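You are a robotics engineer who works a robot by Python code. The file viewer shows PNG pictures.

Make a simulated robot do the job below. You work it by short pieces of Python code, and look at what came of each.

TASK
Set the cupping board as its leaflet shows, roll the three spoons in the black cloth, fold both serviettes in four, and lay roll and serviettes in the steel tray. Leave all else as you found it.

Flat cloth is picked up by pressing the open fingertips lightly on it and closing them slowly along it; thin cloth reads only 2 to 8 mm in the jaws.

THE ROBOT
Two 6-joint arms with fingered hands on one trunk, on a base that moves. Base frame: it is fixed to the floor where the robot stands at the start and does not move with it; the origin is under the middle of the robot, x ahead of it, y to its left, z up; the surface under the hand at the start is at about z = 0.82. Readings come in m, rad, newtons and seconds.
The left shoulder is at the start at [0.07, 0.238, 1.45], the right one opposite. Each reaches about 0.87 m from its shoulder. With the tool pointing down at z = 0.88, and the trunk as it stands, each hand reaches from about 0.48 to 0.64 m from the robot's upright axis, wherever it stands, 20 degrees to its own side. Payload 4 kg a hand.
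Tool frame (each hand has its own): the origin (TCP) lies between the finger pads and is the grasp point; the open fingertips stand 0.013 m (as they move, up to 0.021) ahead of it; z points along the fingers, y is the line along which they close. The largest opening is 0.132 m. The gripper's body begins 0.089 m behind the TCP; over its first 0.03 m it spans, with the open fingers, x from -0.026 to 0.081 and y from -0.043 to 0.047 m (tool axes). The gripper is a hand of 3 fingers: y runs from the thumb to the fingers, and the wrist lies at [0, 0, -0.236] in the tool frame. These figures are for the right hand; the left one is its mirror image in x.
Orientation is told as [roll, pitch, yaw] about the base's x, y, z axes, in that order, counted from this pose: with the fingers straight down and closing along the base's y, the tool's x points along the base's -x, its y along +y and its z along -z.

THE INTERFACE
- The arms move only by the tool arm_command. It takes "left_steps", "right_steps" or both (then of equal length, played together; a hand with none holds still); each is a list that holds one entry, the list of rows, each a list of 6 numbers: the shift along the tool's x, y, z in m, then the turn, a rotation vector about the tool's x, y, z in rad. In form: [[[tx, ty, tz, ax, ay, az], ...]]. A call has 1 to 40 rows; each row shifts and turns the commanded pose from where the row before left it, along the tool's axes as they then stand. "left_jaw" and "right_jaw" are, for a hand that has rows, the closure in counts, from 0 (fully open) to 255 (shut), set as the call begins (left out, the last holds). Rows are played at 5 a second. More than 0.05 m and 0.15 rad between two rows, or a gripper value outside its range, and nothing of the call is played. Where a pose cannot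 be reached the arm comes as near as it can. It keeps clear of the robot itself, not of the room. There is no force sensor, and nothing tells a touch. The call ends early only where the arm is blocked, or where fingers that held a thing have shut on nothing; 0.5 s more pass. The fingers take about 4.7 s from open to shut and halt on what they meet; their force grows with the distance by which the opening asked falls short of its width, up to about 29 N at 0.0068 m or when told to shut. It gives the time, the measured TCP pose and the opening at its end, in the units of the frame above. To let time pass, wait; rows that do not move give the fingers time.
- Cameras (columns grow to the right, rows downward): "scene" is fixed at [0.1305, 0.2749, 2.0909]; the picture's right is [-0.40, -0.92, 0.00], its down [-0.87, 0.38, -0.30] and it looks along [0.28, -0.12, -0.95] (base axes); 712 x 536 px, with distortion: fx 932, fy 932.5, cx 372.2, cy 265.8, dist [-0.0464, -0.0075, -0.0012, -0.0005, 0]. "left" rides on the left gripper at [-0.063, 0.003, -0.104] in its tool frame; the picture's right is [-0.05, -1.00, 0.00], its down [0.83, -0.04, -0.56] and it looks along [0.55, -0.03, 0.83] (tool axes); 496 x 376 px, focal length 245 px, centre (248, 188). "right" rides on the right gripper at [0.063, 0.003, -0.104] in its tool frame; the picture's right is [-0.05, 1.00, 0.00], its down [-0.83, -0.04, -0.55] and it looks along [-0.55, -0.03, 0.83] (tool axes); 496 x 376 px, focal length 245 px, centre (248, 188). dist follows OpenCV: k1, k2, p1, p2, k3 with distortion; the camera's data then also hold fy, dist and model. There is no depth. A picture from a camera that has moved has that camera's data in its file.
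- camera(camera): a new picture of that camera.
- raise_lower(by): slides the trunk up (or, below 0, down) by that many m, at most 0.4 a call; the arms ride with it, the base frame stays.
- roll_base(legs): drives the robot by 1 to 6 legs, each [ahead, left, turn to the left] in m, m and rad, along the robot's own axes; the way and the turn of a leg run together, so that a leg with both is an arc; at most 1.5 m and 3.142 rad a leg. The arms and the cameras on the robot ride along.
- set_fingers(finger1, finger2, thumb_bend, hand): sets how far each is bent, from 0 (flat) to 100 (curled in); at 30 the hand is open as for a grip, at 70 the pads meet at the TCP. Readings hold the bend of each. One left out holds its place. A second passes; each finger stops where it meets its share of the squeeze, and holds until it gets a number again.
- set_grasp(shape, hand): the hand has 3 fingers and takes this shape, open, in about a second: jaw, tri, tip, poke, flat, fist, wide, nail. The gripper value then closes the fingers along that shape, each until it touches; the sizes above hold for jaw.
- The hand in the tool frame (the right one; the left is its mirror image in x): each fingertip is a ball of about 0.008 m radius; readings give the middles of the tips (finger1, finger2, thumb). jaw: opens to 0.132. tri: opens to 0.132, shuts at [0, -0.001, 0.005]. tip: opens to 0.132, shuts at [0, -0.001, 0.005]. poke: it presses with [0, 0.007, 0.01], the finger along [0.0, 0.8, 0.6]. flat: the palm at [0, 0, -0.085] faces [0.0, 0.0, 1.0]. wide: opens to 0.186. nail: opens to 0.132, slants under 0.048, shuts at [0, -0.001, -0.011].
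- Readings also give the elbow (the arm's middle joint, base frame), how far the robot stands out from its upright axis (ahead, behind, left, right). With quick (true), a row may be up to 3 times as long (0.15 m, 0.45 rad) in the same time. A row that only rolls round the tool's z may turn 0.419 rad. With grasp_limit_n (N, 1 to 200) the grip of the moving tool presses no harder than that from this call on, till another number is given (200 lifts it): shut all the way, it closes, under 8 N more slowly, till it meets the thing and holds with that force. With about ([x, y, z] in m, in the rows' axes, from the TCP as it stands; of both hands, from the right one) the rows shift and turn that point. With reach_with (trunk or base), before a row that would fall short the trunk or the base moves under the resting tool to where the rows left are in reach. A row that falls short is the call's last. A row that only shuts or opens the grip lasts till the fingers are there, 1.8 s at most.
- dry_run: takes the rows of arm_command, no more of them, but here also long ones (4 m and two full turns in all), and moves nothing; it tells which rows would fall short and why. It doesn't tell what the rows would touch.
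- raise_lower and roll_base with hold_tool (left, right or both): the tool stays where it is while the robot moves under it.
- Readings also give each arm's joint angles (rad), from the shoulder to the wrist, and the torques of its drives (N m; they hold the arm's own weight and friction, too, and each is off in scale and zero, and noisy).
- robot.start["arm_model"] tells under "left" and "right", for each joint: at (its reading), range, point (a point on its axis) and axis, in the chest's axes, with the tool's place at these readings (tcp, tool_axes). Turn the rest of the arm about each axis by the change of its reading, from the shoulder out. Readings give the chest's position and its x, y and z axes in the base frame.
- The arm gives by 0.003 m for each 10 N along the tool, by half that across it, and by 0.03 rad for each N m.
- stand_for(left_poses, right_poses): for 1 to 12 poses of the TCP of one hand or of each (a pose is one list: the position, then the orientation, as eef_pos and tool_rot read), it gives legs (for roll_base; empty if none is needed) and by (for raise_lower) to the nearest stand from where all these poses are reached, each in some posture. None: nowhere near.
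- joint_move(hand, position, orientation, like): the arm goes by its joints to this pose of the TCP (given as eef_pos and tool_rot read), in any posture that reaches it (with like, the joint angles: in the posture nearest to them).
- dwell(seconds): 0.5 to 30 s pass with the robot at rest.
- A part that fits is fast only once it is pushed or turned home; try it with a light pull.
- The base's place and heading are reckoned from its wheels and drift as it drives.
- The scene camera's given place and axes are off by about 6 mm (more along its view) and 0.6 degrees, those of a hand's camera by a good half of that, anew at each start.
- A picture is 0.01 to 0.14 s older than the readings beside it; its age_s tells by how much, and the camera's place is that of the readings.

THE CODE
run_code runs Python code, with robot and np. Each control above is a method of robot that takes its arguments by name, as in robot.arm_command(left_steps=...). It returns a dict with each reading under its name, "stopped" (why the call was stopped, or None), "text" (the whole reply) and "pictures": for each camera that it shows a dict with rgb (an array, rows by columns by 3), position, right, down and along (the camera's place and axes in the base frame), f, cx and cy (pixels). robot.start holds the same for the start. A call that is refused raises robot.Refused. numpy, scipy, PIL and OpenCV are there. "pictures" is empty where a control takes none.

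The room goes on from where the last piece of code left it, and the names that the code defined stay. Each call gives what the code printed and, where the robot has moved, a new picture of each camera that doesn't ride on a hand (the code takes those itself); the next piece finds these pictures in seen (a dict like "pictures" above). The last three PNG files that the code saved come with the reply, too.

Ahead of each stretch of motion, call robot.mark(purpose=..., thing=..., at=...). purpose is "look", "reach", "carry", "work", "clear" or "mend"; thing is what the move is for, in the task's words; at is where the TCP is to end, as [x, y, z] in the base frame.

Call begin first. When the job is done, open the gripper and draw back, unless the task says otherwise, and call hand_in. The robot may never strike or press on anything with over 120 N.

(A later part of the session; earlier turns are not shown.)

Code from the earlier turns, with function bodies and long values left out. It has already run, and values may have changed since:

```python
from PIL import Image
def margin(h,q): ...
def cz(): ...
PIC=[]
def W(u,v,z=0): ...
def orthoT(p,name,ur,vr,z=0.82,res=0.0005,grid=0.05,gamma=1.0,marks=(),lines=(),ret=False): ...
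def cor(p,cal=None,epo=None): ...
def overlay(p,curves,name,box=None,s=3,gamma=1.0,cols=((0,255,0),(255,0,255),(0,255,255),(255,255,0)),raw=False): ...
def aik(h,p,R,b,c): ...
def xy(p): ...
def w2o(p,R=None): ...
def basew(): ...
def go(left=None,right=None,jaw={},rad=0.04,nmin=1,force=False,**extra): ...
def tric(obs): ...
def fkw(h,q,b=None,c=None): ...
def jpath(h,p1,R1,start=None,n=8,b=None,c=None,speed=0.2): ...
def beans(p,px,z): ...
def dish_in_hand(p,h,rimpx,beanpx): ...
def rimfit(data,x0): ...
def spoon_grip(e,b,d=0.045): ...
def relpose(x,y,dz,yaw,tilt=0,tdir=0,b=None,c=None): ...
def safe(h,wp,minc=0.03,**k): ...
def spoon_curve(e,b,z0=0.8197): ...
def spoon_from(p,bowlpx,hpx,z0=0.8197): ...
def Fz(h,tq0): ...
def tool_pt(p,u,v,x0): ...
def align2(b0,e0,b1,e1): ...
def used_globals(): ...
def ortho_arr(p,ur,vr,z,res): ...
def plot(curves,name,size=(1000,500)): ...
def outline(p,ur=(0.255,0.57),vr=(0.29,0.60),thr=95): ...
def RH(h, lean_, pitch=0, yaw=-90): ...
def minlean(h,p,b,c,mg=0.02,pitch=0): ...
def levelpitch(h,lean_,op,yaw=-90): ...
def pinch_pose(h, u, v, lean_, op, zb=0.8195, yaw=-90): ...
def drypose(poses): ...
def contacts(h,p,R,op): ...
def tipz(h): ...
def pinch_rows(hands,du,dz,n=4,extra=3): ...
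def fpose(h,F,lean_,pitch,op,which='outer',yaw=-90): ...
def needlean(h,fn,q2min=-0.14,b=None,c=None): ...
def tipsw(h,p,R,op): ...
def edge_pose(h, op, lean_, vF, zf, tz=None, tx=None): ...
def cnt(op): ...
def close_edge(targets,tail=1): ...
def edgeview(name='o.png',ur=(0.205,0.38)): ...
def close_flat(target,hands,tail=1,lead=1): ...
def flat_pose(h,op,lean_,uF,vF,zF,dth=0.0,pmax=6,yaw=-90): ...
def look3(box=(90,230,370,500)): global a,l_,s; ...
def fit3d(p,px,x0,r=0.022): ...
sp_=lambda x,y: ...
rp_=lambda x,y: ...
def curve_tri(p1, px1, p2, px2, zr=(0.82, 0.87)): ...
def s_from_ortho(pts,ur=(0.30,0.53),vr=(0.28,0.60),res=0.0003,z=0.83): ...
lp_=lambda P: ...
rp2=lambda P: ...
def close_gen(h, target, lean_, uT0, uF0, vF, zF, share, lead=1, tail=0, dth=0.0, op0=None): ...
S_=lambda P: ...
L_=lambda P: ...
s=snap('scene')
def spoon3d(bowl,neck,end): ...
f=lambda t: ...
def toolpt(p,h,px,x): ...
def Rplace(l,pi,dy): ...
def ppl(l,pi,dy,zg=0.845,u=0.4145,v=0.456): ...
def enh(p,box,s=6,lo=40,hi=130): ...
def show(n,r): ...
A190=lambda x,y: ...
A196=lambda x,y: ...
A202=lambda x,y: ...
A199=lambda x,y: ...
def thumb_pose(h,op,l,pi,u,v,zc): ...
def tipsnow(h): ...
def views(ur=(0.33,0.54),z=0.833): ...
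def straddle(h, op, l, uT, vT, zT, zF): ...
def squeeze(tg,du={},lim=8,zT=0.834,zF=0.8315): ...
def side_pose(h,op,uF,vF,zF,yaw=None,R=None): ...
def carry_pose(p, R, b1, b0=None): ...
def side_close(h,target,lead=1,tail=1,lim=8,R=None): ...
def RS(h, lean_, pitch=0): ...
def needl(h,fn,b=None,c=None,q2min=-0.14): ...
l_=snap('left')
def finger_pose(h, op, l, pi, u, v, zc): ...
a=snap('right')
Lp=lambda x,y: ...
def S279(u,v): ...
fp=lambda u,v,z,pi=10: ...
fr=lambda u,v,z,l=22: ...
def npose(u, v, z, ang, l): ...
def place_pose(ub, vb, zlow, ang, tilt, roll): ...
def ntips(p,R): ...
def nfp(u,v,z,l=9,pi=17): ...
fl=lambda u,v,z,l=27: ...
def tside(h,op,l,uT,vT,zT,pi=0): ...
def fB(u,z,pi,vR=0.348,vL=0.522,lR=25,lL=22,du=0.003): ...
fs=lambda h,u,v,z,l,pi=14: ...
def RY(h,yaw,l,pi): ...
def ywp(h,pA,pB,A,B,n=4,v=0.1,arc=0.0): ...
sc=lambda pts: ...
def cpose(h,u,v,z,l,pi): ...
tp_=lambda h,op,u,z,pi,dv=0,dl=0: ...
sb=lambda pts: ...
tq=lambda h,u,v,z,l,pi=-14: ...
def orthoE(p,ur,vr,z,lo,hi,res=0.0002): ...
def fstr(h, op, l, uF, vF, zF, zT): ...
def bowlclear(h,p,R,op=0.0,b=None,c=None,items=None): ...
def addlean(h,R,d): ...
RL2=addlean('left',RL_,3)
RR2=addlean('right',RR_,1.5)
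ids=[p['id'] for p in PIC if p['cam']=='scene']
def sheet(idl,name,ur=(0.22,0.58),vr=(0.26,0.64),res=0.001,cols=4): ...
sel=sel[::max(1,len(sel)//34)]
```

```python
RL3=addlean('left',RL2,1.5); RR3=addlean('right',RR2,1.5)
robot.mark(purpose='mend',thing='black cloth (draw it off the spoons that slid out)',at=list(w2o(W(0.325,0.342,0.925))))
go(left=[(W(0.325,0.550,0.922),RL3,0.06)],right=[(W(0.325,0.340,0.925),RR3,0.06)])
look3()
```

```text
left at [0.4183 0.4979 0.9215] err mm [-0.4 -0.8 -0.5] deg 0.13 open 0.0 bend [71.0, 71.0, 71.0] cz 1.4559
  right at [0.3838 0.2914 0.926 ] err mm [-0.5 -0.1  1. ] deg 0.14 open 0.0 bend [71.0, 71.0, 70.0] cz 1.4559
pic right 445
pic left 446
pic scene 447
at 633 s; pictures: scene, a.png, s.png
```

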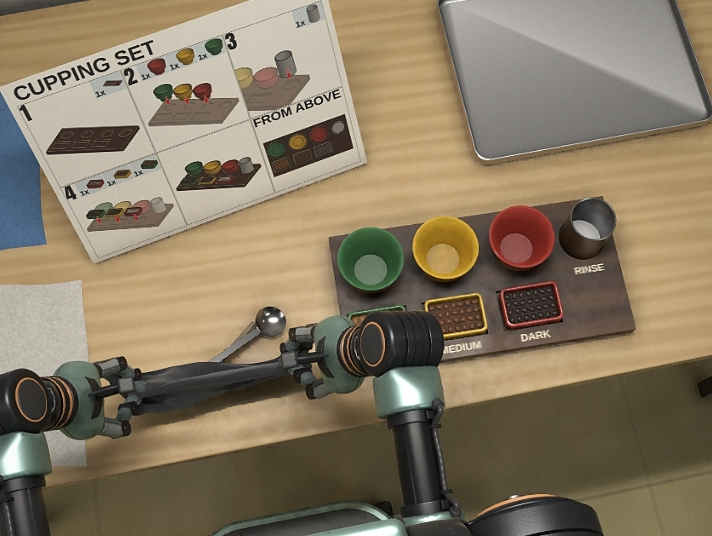

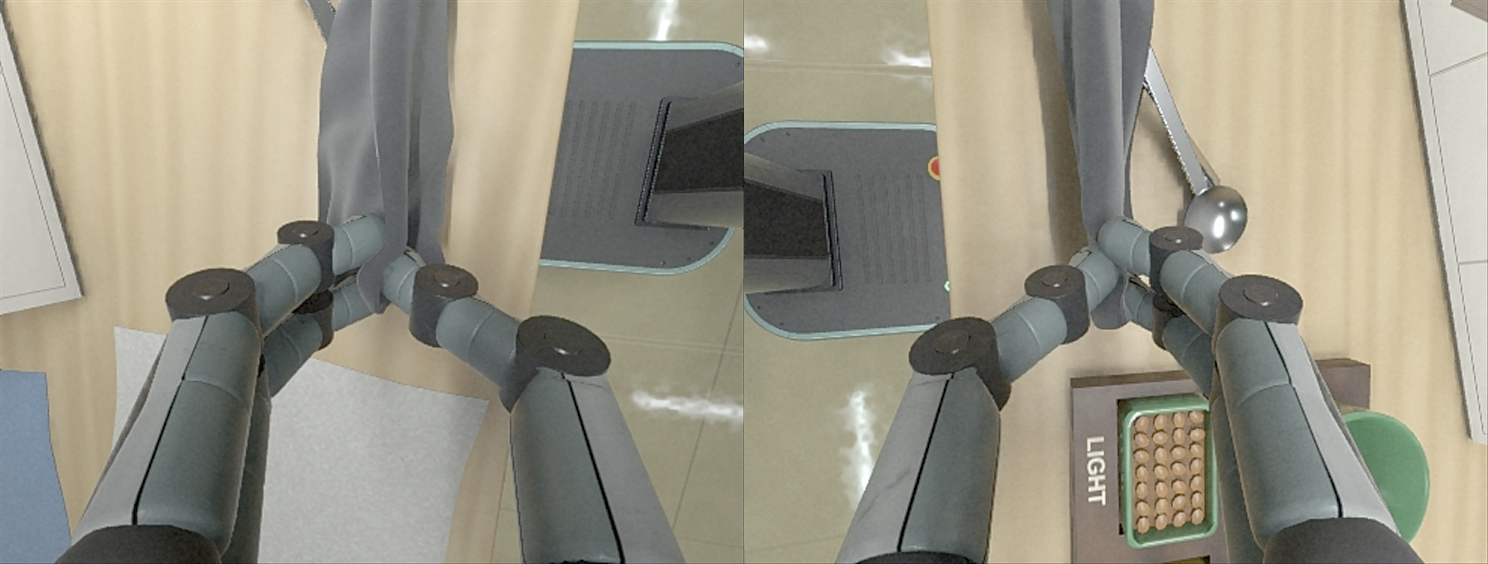

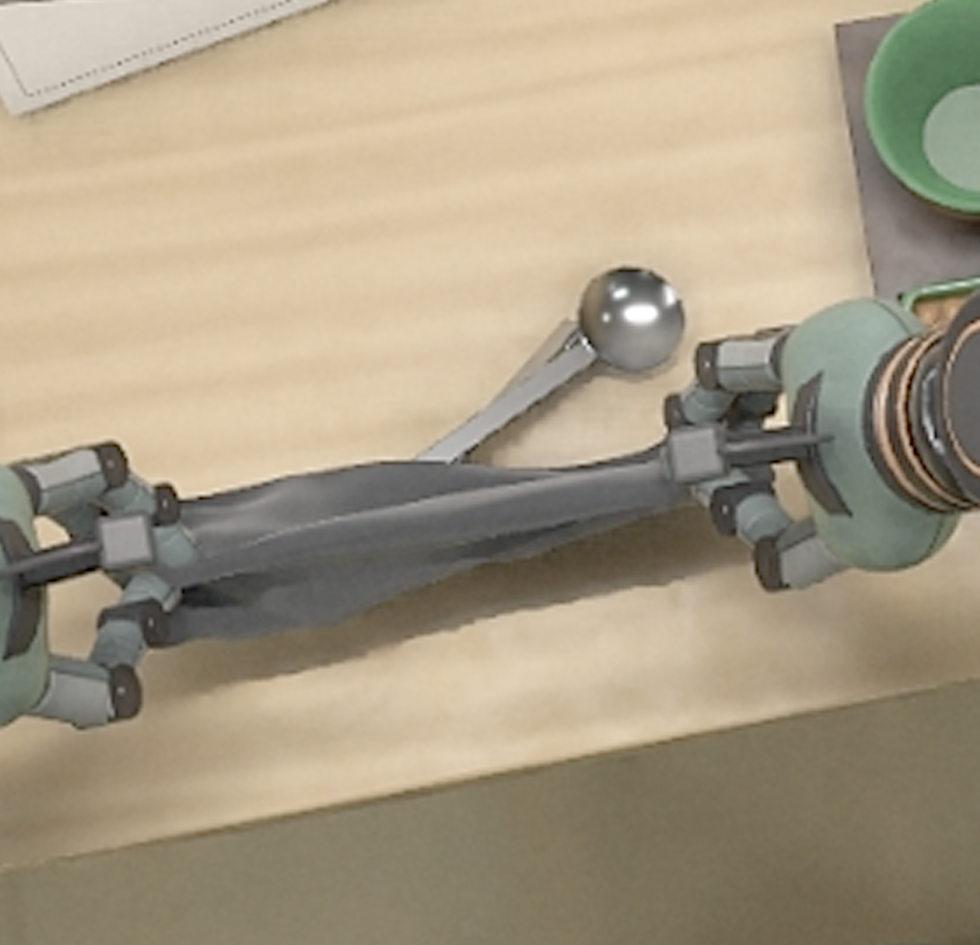

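```python
i0=orthoT(cor(s),None,(0.28,0.47),(0.29,0.60),z=0.823,res=0.00025,grid=0.01,gamma=0.5)
i0.save('s.png')
overlay(a,[],'a.png',box=(170,0,350,240),s=4.5,gamma=0.6)
overlay(l_,[],'b.png',box=(180,0,340,240),s=4.5,gamma=0.6)
```

```text
at 633 s; pictures: s.png, a.png, b.png
```

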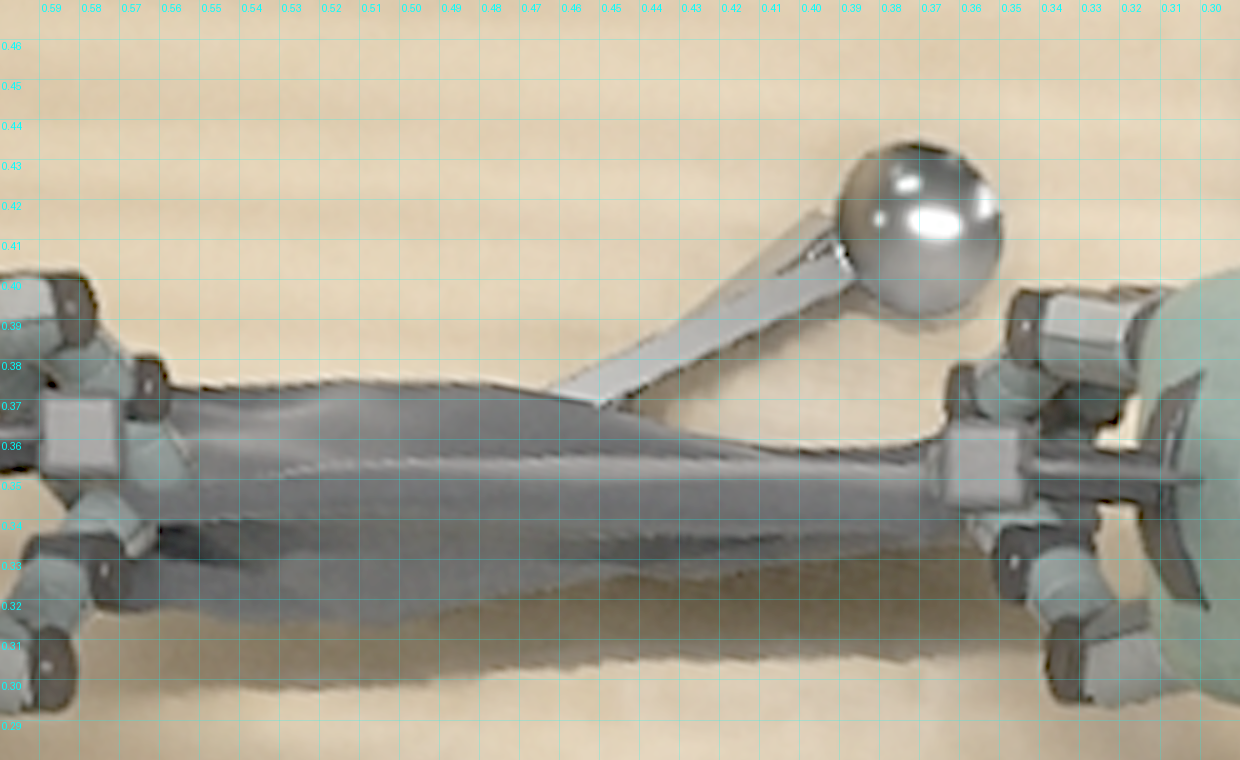

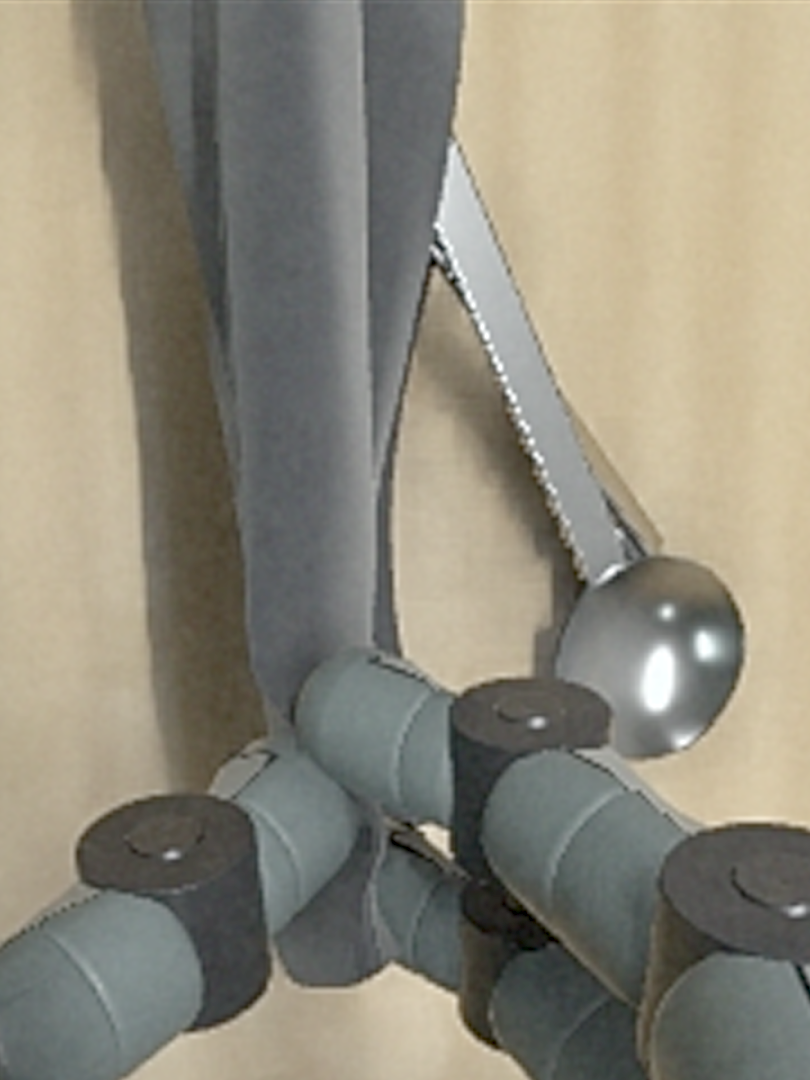

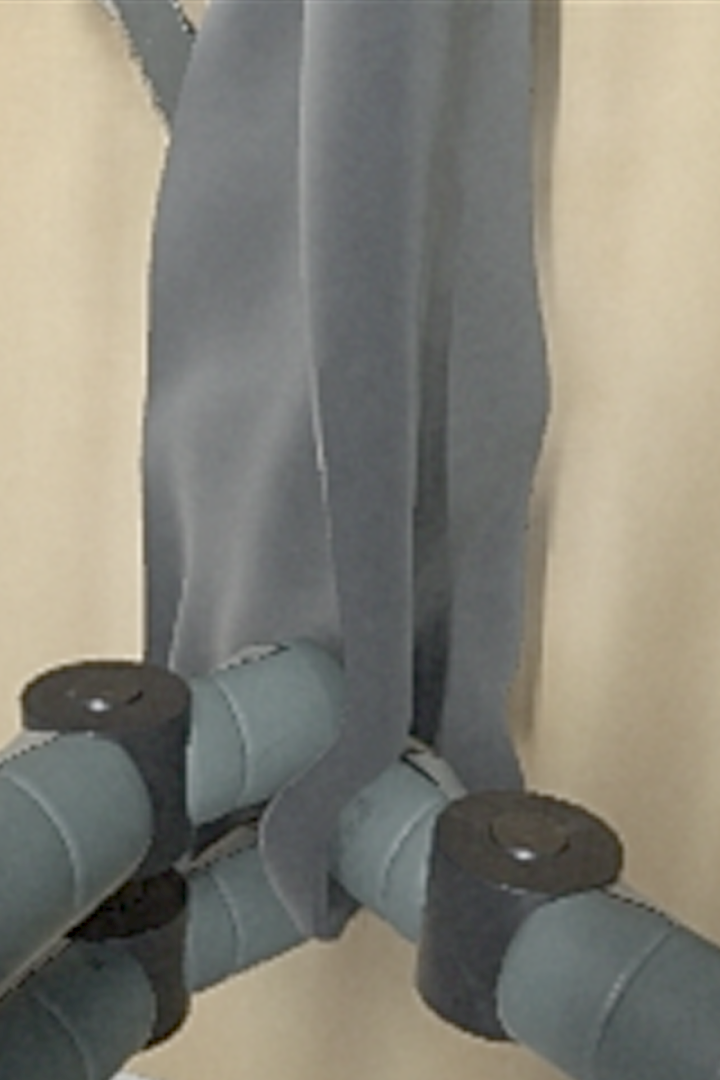

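```python
for h,R_,v_ in (('left',RL3,0.55),('right',RR3,0.34)):
    for u_,z_ in ((0.33,0.97),(0.33,1.01),(0.45,1.01),(0.5,0.95)):
        for d in np.arange(-5,30,1.):
            q=aik(h,W(u_,v_,z_),addlean(h,R_,d),basew(),cz())
            if q is not None and q[1]>-0.145: print(h,u_,z_,d,q.round(2),margin(h,q).round(2)); break
c_=cor(a); 
res=tric([(s,*sc([(632,318)])[0]),(a,170+650/4.5,655/4.5)]); print(res)
```

```text
left 0.33 0.97 1.0 [-0.26 -0.13  0.    2.06  0.27 -1.65 -0.02] [0.9  0.05 0.45 2.6  0.35 2.98]
left 0.33 1.01 2.0 [-0.23 -0.13  0.    2.17  0.29 -1.78  0.02] [0.92 0.05 0.35 2.58 0.23 2.98]
left 0.45 1.01 -2.0 [ 0.15 -0.13  0.    1.78  0.2  -1.76  0.04] [1.3  0.04 0.73 2.66 0.24 2.96]
left 0.5 0.95 -5.0 [ 0.28 -0.12  0.    1.43  0.16 -1.54  0.01] [1.43 0.05 1.08 2.71 0.46 3.  ]
right 0.33 0.97 1.0 [-0.29 -0.14  0.    2.03  0.42 -1.56 -0.07] [0.86 0.04 0.48 2.44 0.45 2.93]
right 0.33 1.01 2.0 [-0.27 -0.14  0.    2.14  0.44 -1.67 -0.01] [0.88 0.03 0.38 2.42 0.34 2.99]
right 0.45 1.01 -2.0 [ 0.11 -0.14  0.    1.77  0.36 -1.67  0.02] [1.26 0.04 0.74 2.5  0.34 2.98]
right 0.5 0.95 -5.0 [ 0.25 -0.13  0.    1.42  0.32 -1.47 -0.04] [1.4  0.05 1.09 2.54 0.54 2.96]
(array([0.4817, 0.2716, 0.83  ]), [np.float64(0.0003), np.float64(0.0003)])
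at 633 s; pictures: none, as the robot has not moved
```

```python
RL4=addlean('left',RL3,1); RR4=addlean('right',RR3,1)
robot.mark(purpose='mend',thing='black cloth (lift it off the spoons)',at=list(w2o(W(0.345,0.34,0.99))))
go(left=[(W(0.345,0.550,0.99),RL4,0.04)],right=[(W(0.345,0.340,0.99),RR4,0.04)])
look3()
```

```text
left at [0.4377 0.4948 0.989 ] err mm [-0.7 -0.6 -1. ] deg 0.44 open 0.0 bend [71.0, 71.0, 71.0] cz 1.4559
  right at [0.4039 0.2875 0.991 ] err mm [-0.2 -0.7  1. ] deg 0.14 open 0.0 bend [71.0, 71.0, 70.0] cz 1.4559
pic right 448
pic left 449
pic scene 450
at 636 s; pictures: scene, a.png, s.png
```

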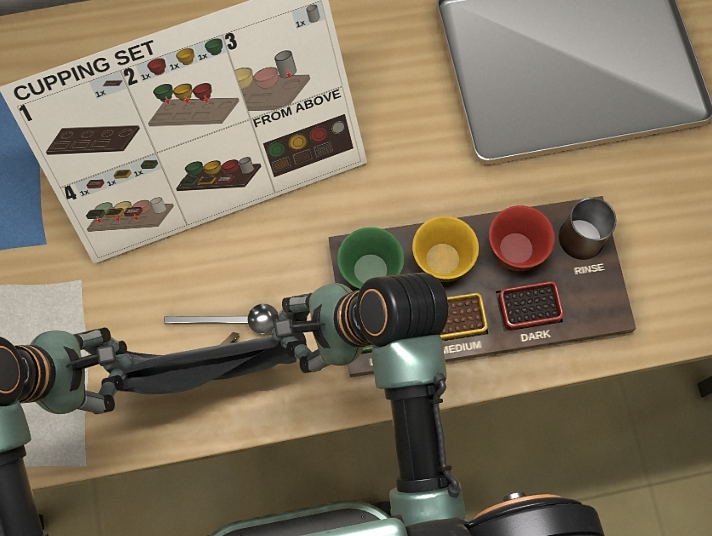

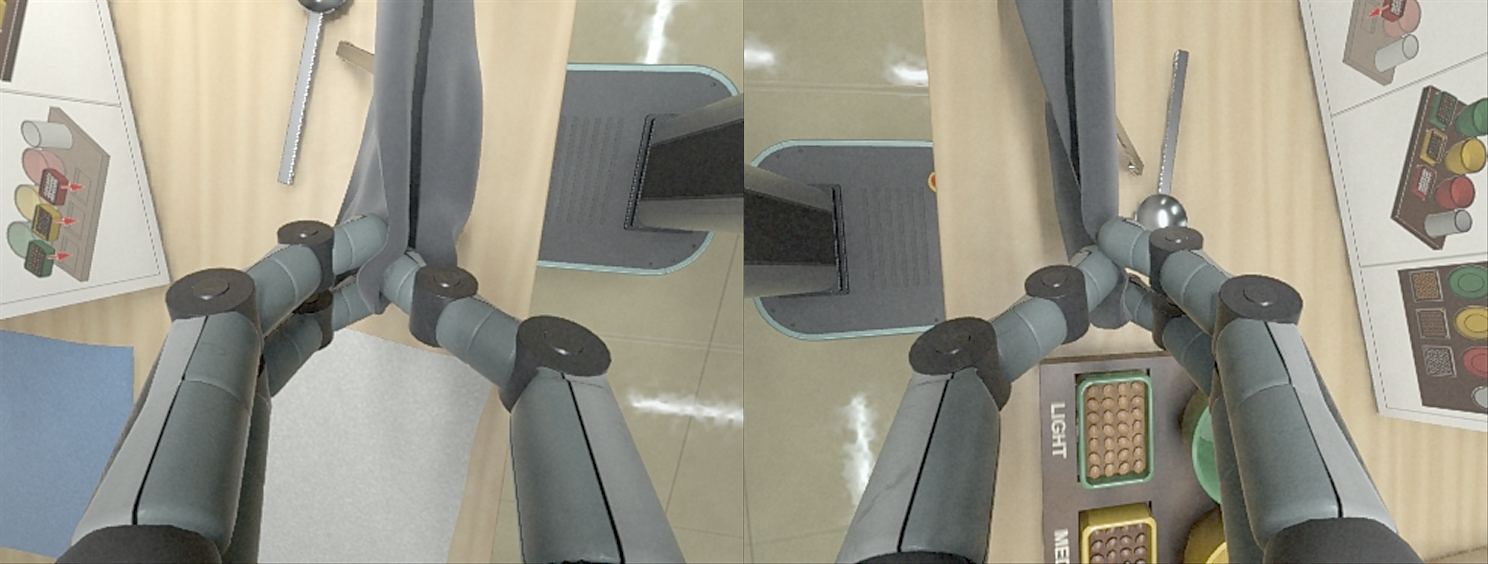

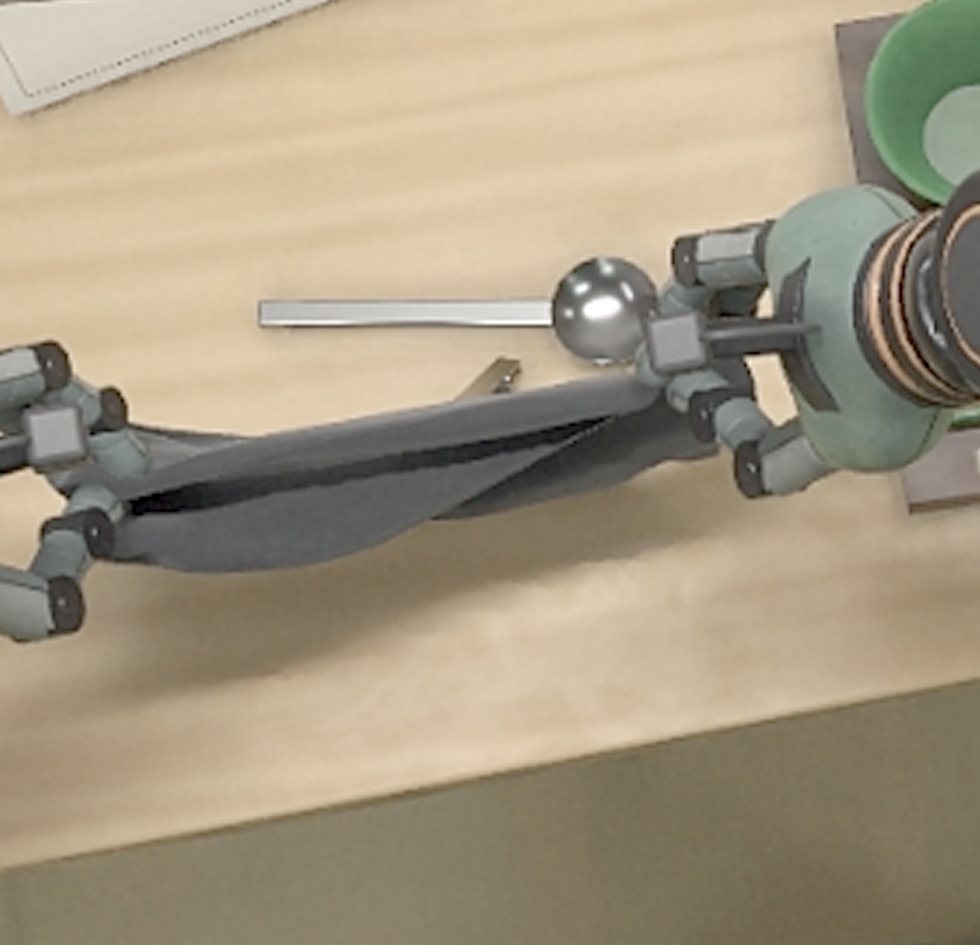

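```python
overlay(s,[],'s.png',box=(100,295,310,410),s=6.5,gamma=0.5)
overlay(a,[],'a.png',box=(160,0,320,220),s=4.5,gamma=0.55)
overlay(l_,[],'b.png',box=(180,0,340,220),s=4.5,gamma=0.55)
```

```text
at 636 s; pictures: s.png, a.png, b.png
```

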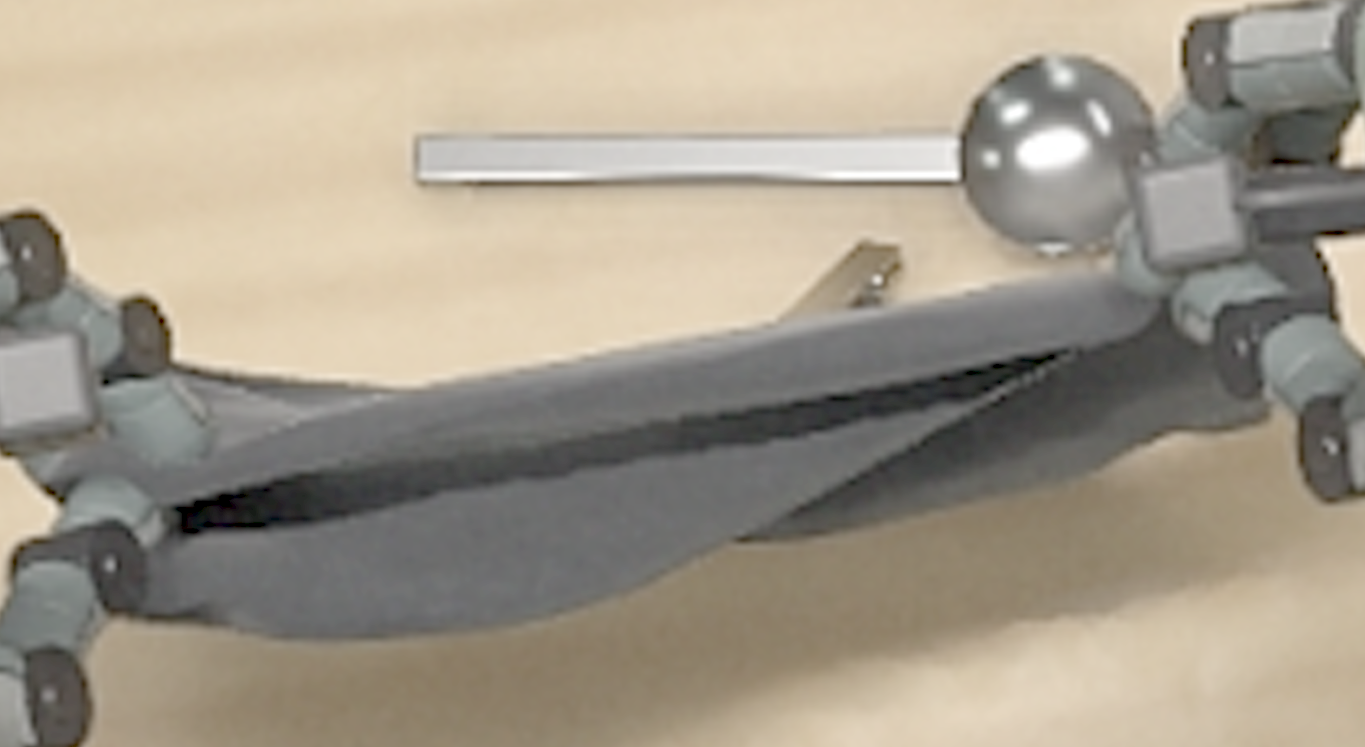

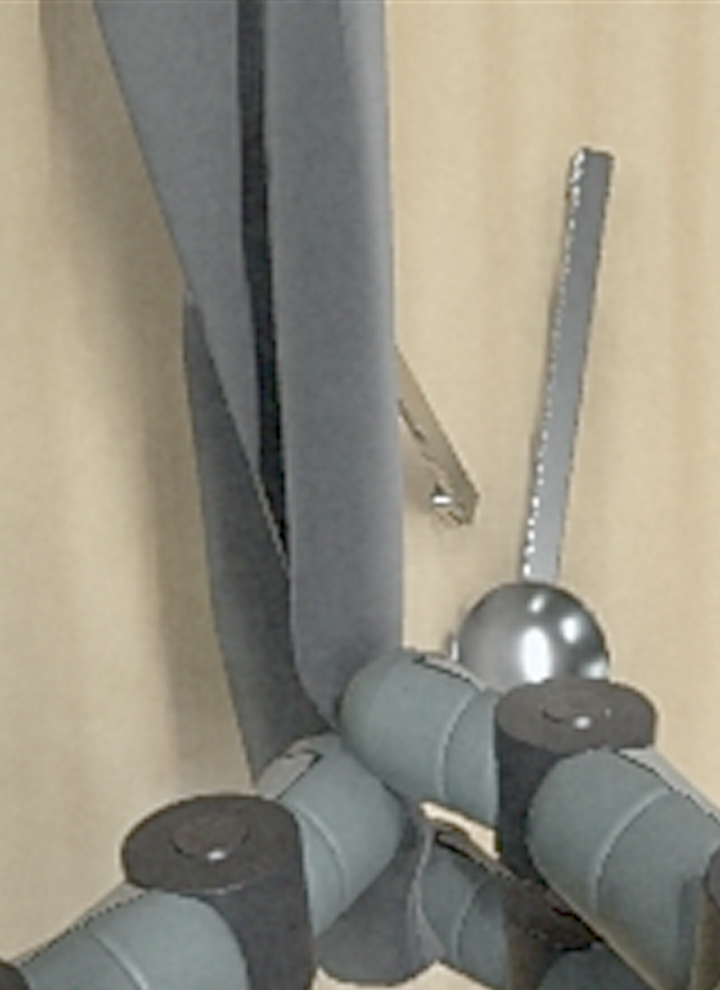

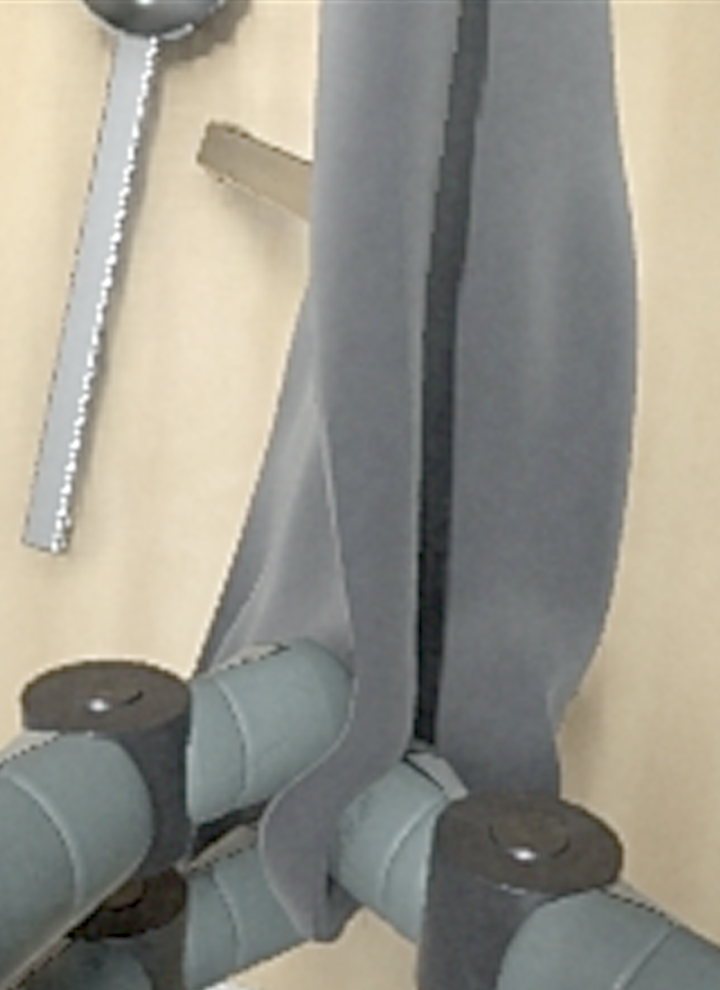

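```python
S_=lambda x,y:(s,100+x/6.5,295+y/6.5); A_=lambda x,y:(a,160+x/4.5,y/4.5); L_=lambda x,y:(l_,180+x/4.5,y/4.5)
show('end c1',tric([S_(862,240),A_(478,497),L_(197,160)]))
show('end c2',tric([S_(900,248),A_(470,522),L_(212,122)]))
show('free end',tric([S_(417,158),A_(593,150),L_(45,547)]))
show('free neck',tric([S_(962,157),A_(542,581),L_(135,35)]))
show('crossing',tric([S_(740,540),A_(188,292)]))
print(curve_tri(l_,[L_(310,162)[1:],L_(310,220)[1:]],s,[S_(862,240)[1:],S_(780,320)[1:],S_(600,496)[1:]],zr=(0.82,0.95)))
# near outline of the bulge
px_l=[L_(*q)[1:] for q in [(612,50),(625,170),(637,280),(632,420),(620,550),(595,650),(560,710)]]
px_s=[S_(*q)[1:] for q in [(120,612),(240,630),(330,638),(450,634),(560,612),(650,580),(740,535),(850,465),(1000,385)]]
print(curve_tri(l_,px_l,s,px_s,zr=(0.82,1.0)))
px_a=[A_(*q)[1:] for q in [(100,20),(140,150),(188,292),(240,440)]]
print(curve_tri(a,px_a,s,px_s,zr=(0.82,1.0)))
px_a=[A_(*q)[1:] for q in [(185,330),(195,450),(212,600),(235,700)]]
px_s=[S_(*q)[1:] for q in [(740,540),(800,540),(900,520),(1000,495),(1080,475),(1160,440),(1200,430),(1265,420)]]
print(curve_tri(a,px_a,s,px_s,zr=(0.82,1.0)))
overlay(s,[],'s.png',box=(205,300,290,350),s=15,gamma=0.7)
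overlay(a,[],'a.png',box=(235,65,305,160),s=11,gamma=0.7)
```

```text
end c1 [0.4053 0.4238] 0.8262 [0.0011 0.001  0.0002]
end c2 [0.4018 0.4163] 0.8283 [0.0008 0.0005 0.0003]
free end [0.4409 0.5149] 0.8284 [0.0008 0.0005 0.0005]
free neck [0.4193 0.3999] 0.8316 [0.0003 0.0001 0.0003]
crossing [0.3318 0.4503] 0.8841 [0.0027 0.0027]
[[0.3676 0.4476 0.891  0.2   ]
 [0.3694 0.4523 0.876  0.2   ]]
[[0.3202 0.4522 0.941  0.1   ]
 [0.3168 0.4663 0.9405 0.1   ]
 [0.3139 0.4807 0.9435 0.1   ]
 [0.3129 0.499  0.947  0.1   ]
 [0.3136 0.5165 0.956  0.1   ]
 [0.3158 0.5293 0.961  0.    ]
 [0.3189 0.5376 0.956  0.1   ]]
[[0.3174 0.463  0.94   0.1   ]
 [0.3223 0.4313 0.9625 0.    ]
 [0.3268 0.4033 0.984  0.    ]
 [0.3318 0.3869 0.983  0.5   ]]
[[0.3281 0.4335 0.902  0.1   ]
 [0.3286 0.4114 0.902  0.    ]
 [0.3301 0.3831 0.9035 0.    ]
 [0.333  0.3638 0.909  0.    ]]
at 636 s; pictures: s.png, a.png
```

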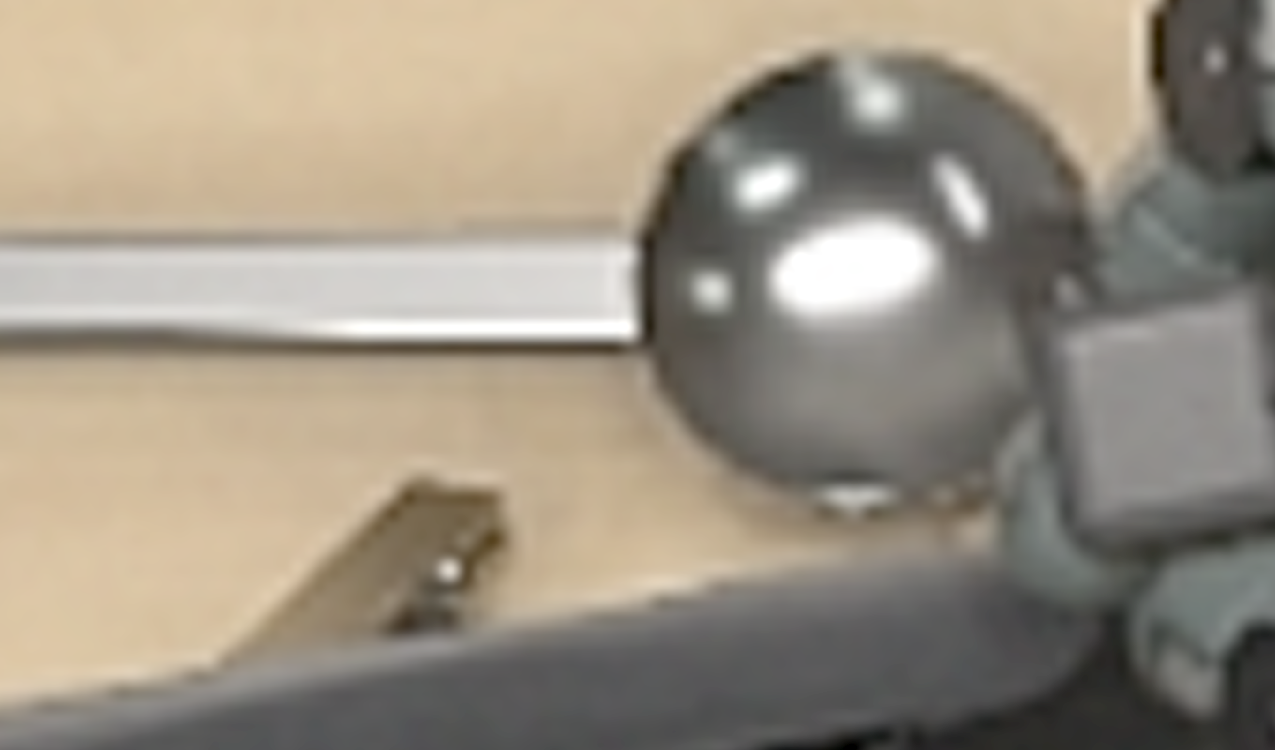

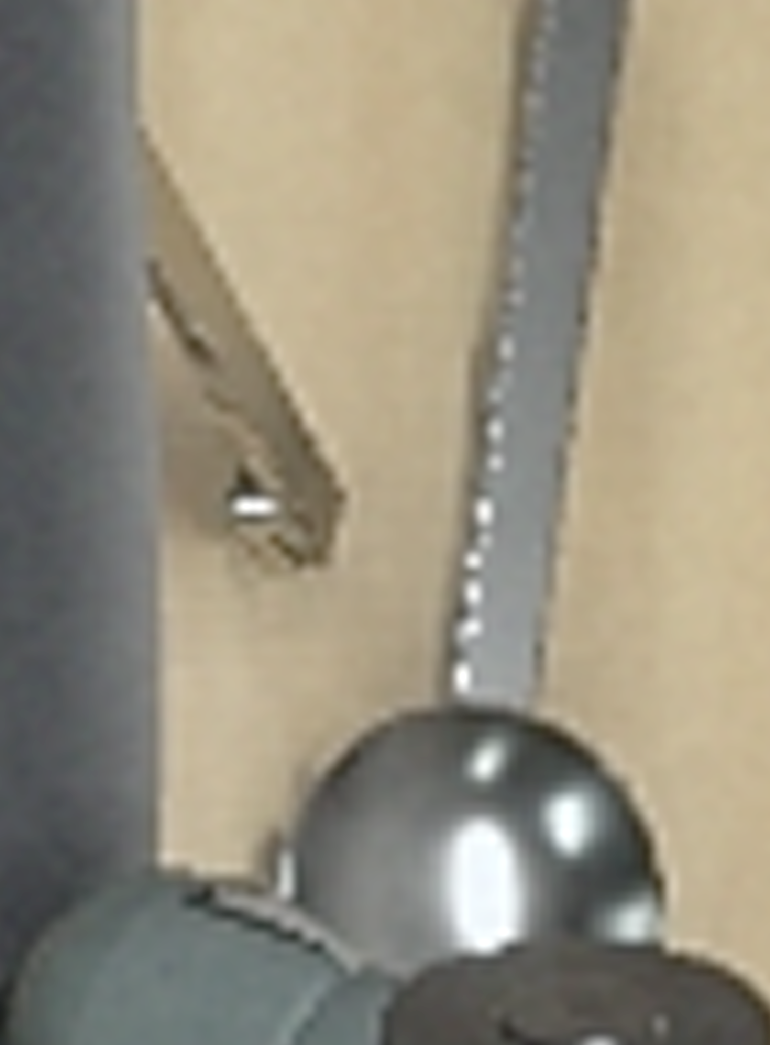

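```python
robot.mark(purpose='mend',thing='black cloth with two spoons in it (lay it down again)',at=list(w2o(W(0.355,0.34,0.915))))
go(left=[(W(0.358,0.550,0.975),RL4,0.04),(W(0.348,0.550,0.915),RL3,0.04)],right=[(W(0.395,0.343,0.985),RR4,0.05),(W(0.365,0.340,0.915),RR3,0.04)],rad=0.015)
look3()
```

```text
left at [0.4405 0.4947 0.9141] err mm [-0.9 -0.2 -0.9] deg 0.16 open 0.0 bend [71.0, 71.0, 71.0] cz 1.4559
  right at [0.4234 0.285  0.9164] err mm [-0.4  0.   1.4] deg 0.11 open 0.0 bend [71.0, 71.0, 70.0] cz 1.4559
pic right 451
pic left 452
pic scene 453
at 641 s; pictures: scene, a.png, s.png
```

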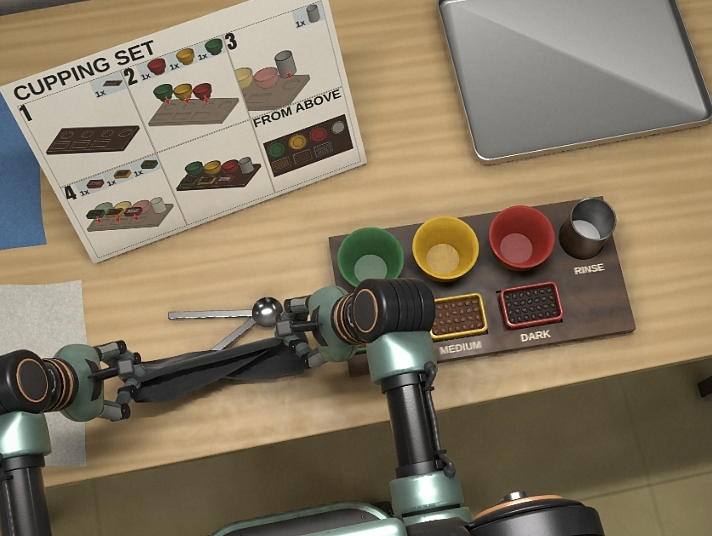

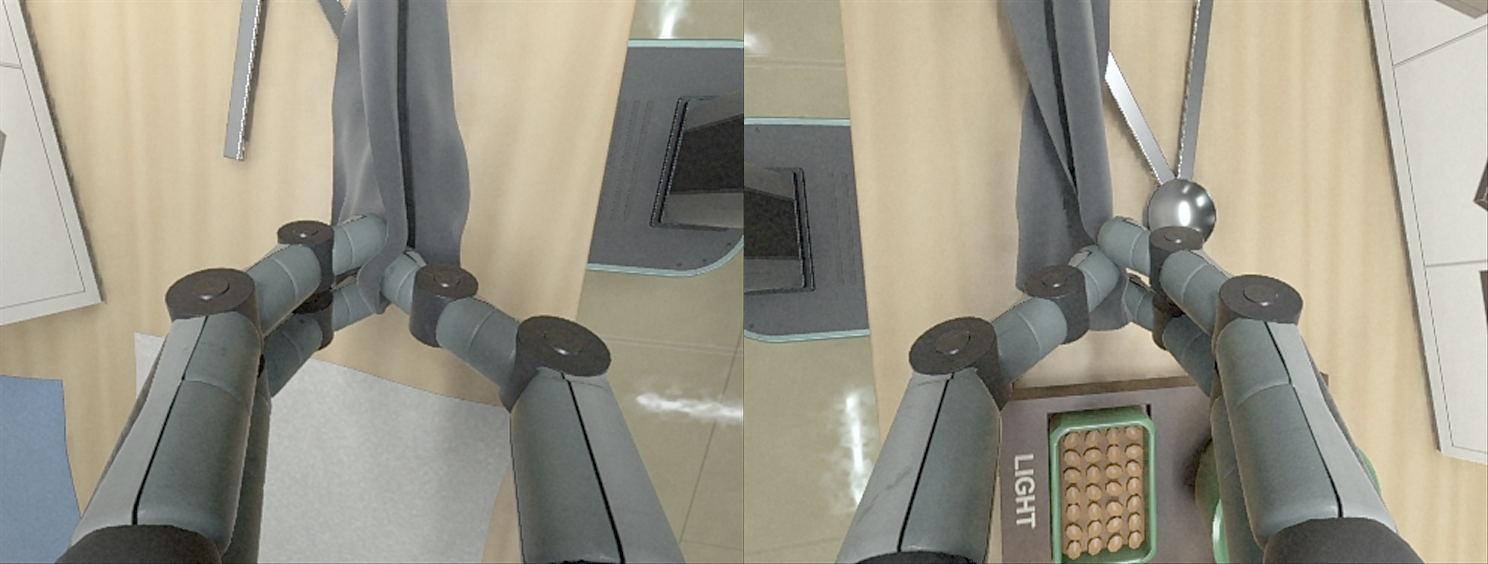

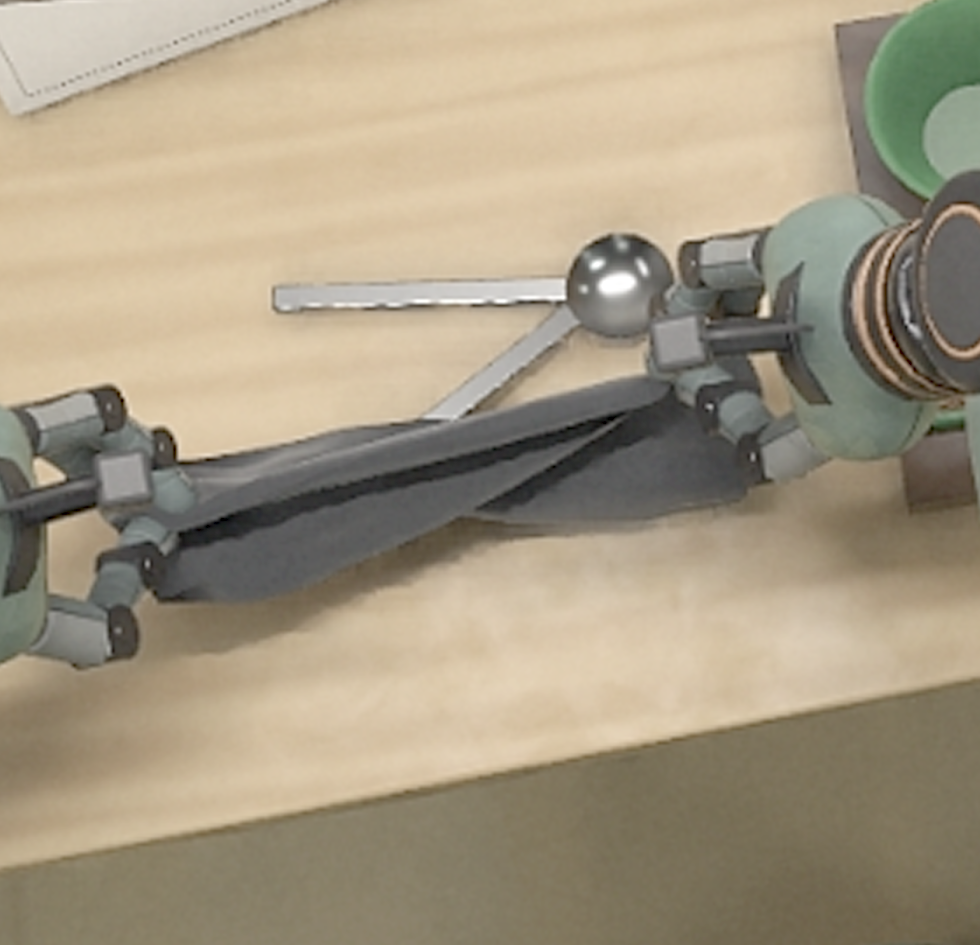

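```python
i0=orthoT(cor(s),None,(0.29,0.47),(0.29,0.60),z=0.823,res=0.00025,grid=0.01,gamma=0.5); i0.save('s.png')
orthoT(cor(a),'a.png',(0.29,0.47),(0.29,0.60),z=0.823,res=0.00025,grid=0.01,gamma=0.5)
orthoT(cor(l_),'b.png',(0.29,0.47),(0.29,0.60),z=0.823,res=0.00025,grid=0.01,gamma=0.5)
```

```text
at 641 s; pictures: s.png, a.png, b.png
```

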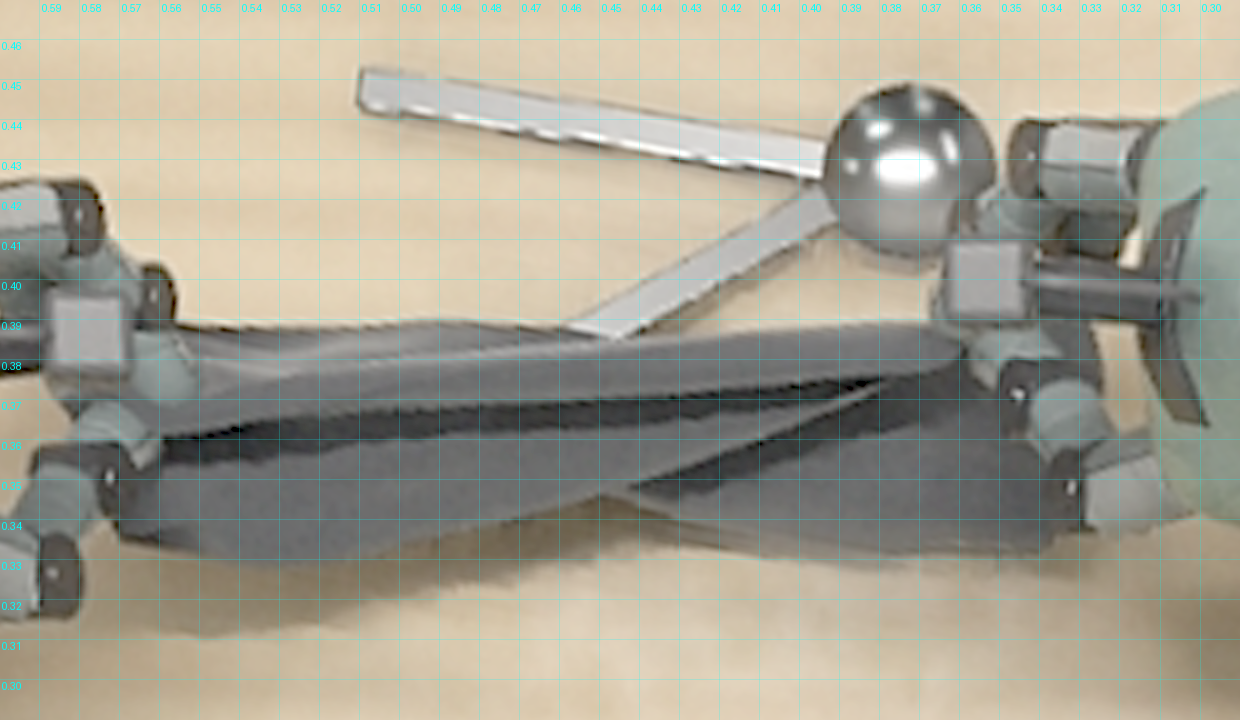

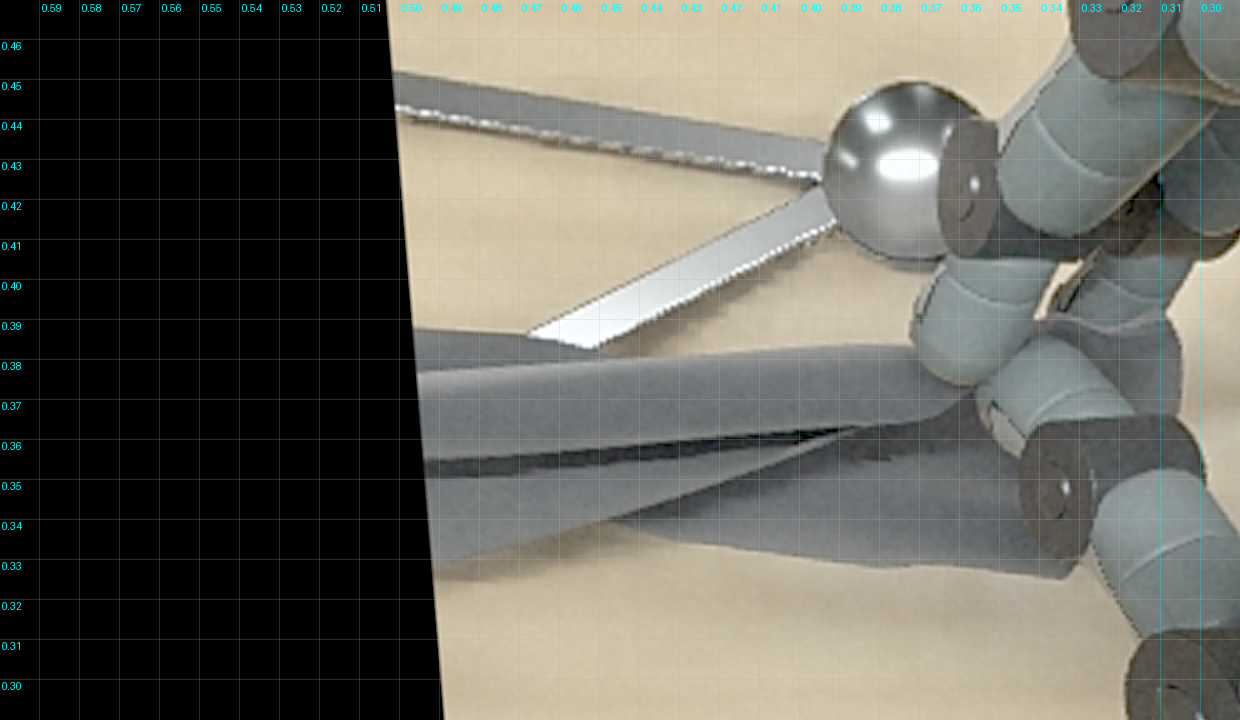

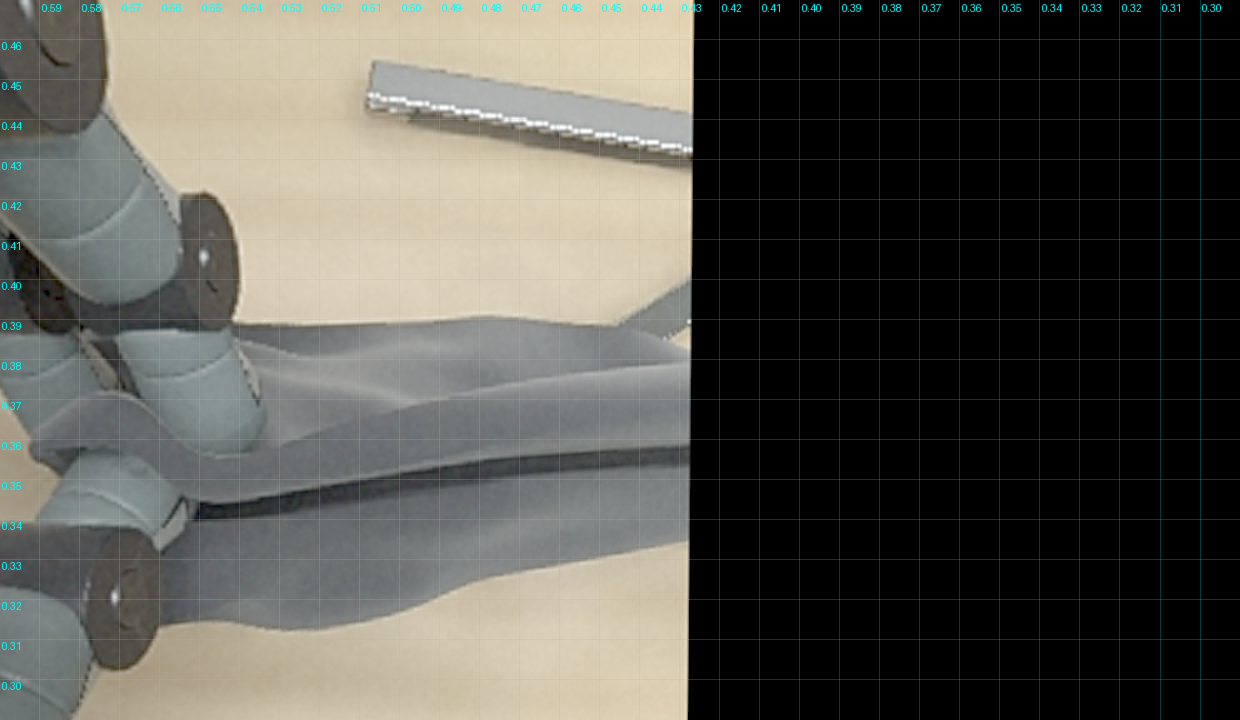

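```python
robot.mark(purpose='mend',thing='black cloth with two spoons in it (lay it down again)',at=list(w2o(W(0.322,0.34,0.845))))
go(left=[(W(0.335,0.551,0.885),RL3,0.04),(W(0.322,0.551,0.843),RL2,0.04)],right=[(W(0.338,0.339,0.89),RR3,0.04),(W(0.320,0.338,0.847),RR2,0.04)],rad=0.02)
look3()
```

```text
left at [0.4147 0.4993 0.843 ] err mm [-1.2 -0.8  0. ] deg 0.20 open 0.0 bend [71.0, 71.0, 71.0] cz 1.4559
  right at [0.3784 0.2901 0.8485] err mm [-0.7 -0.2  1.5] deg 0.36 open 0.0 bend [71.0, 71.0, 70.0] cz 1.4559
pic right 454
pic left 455
pic scene 456
at 644 s; pictures: scene, a.png, s.png
```

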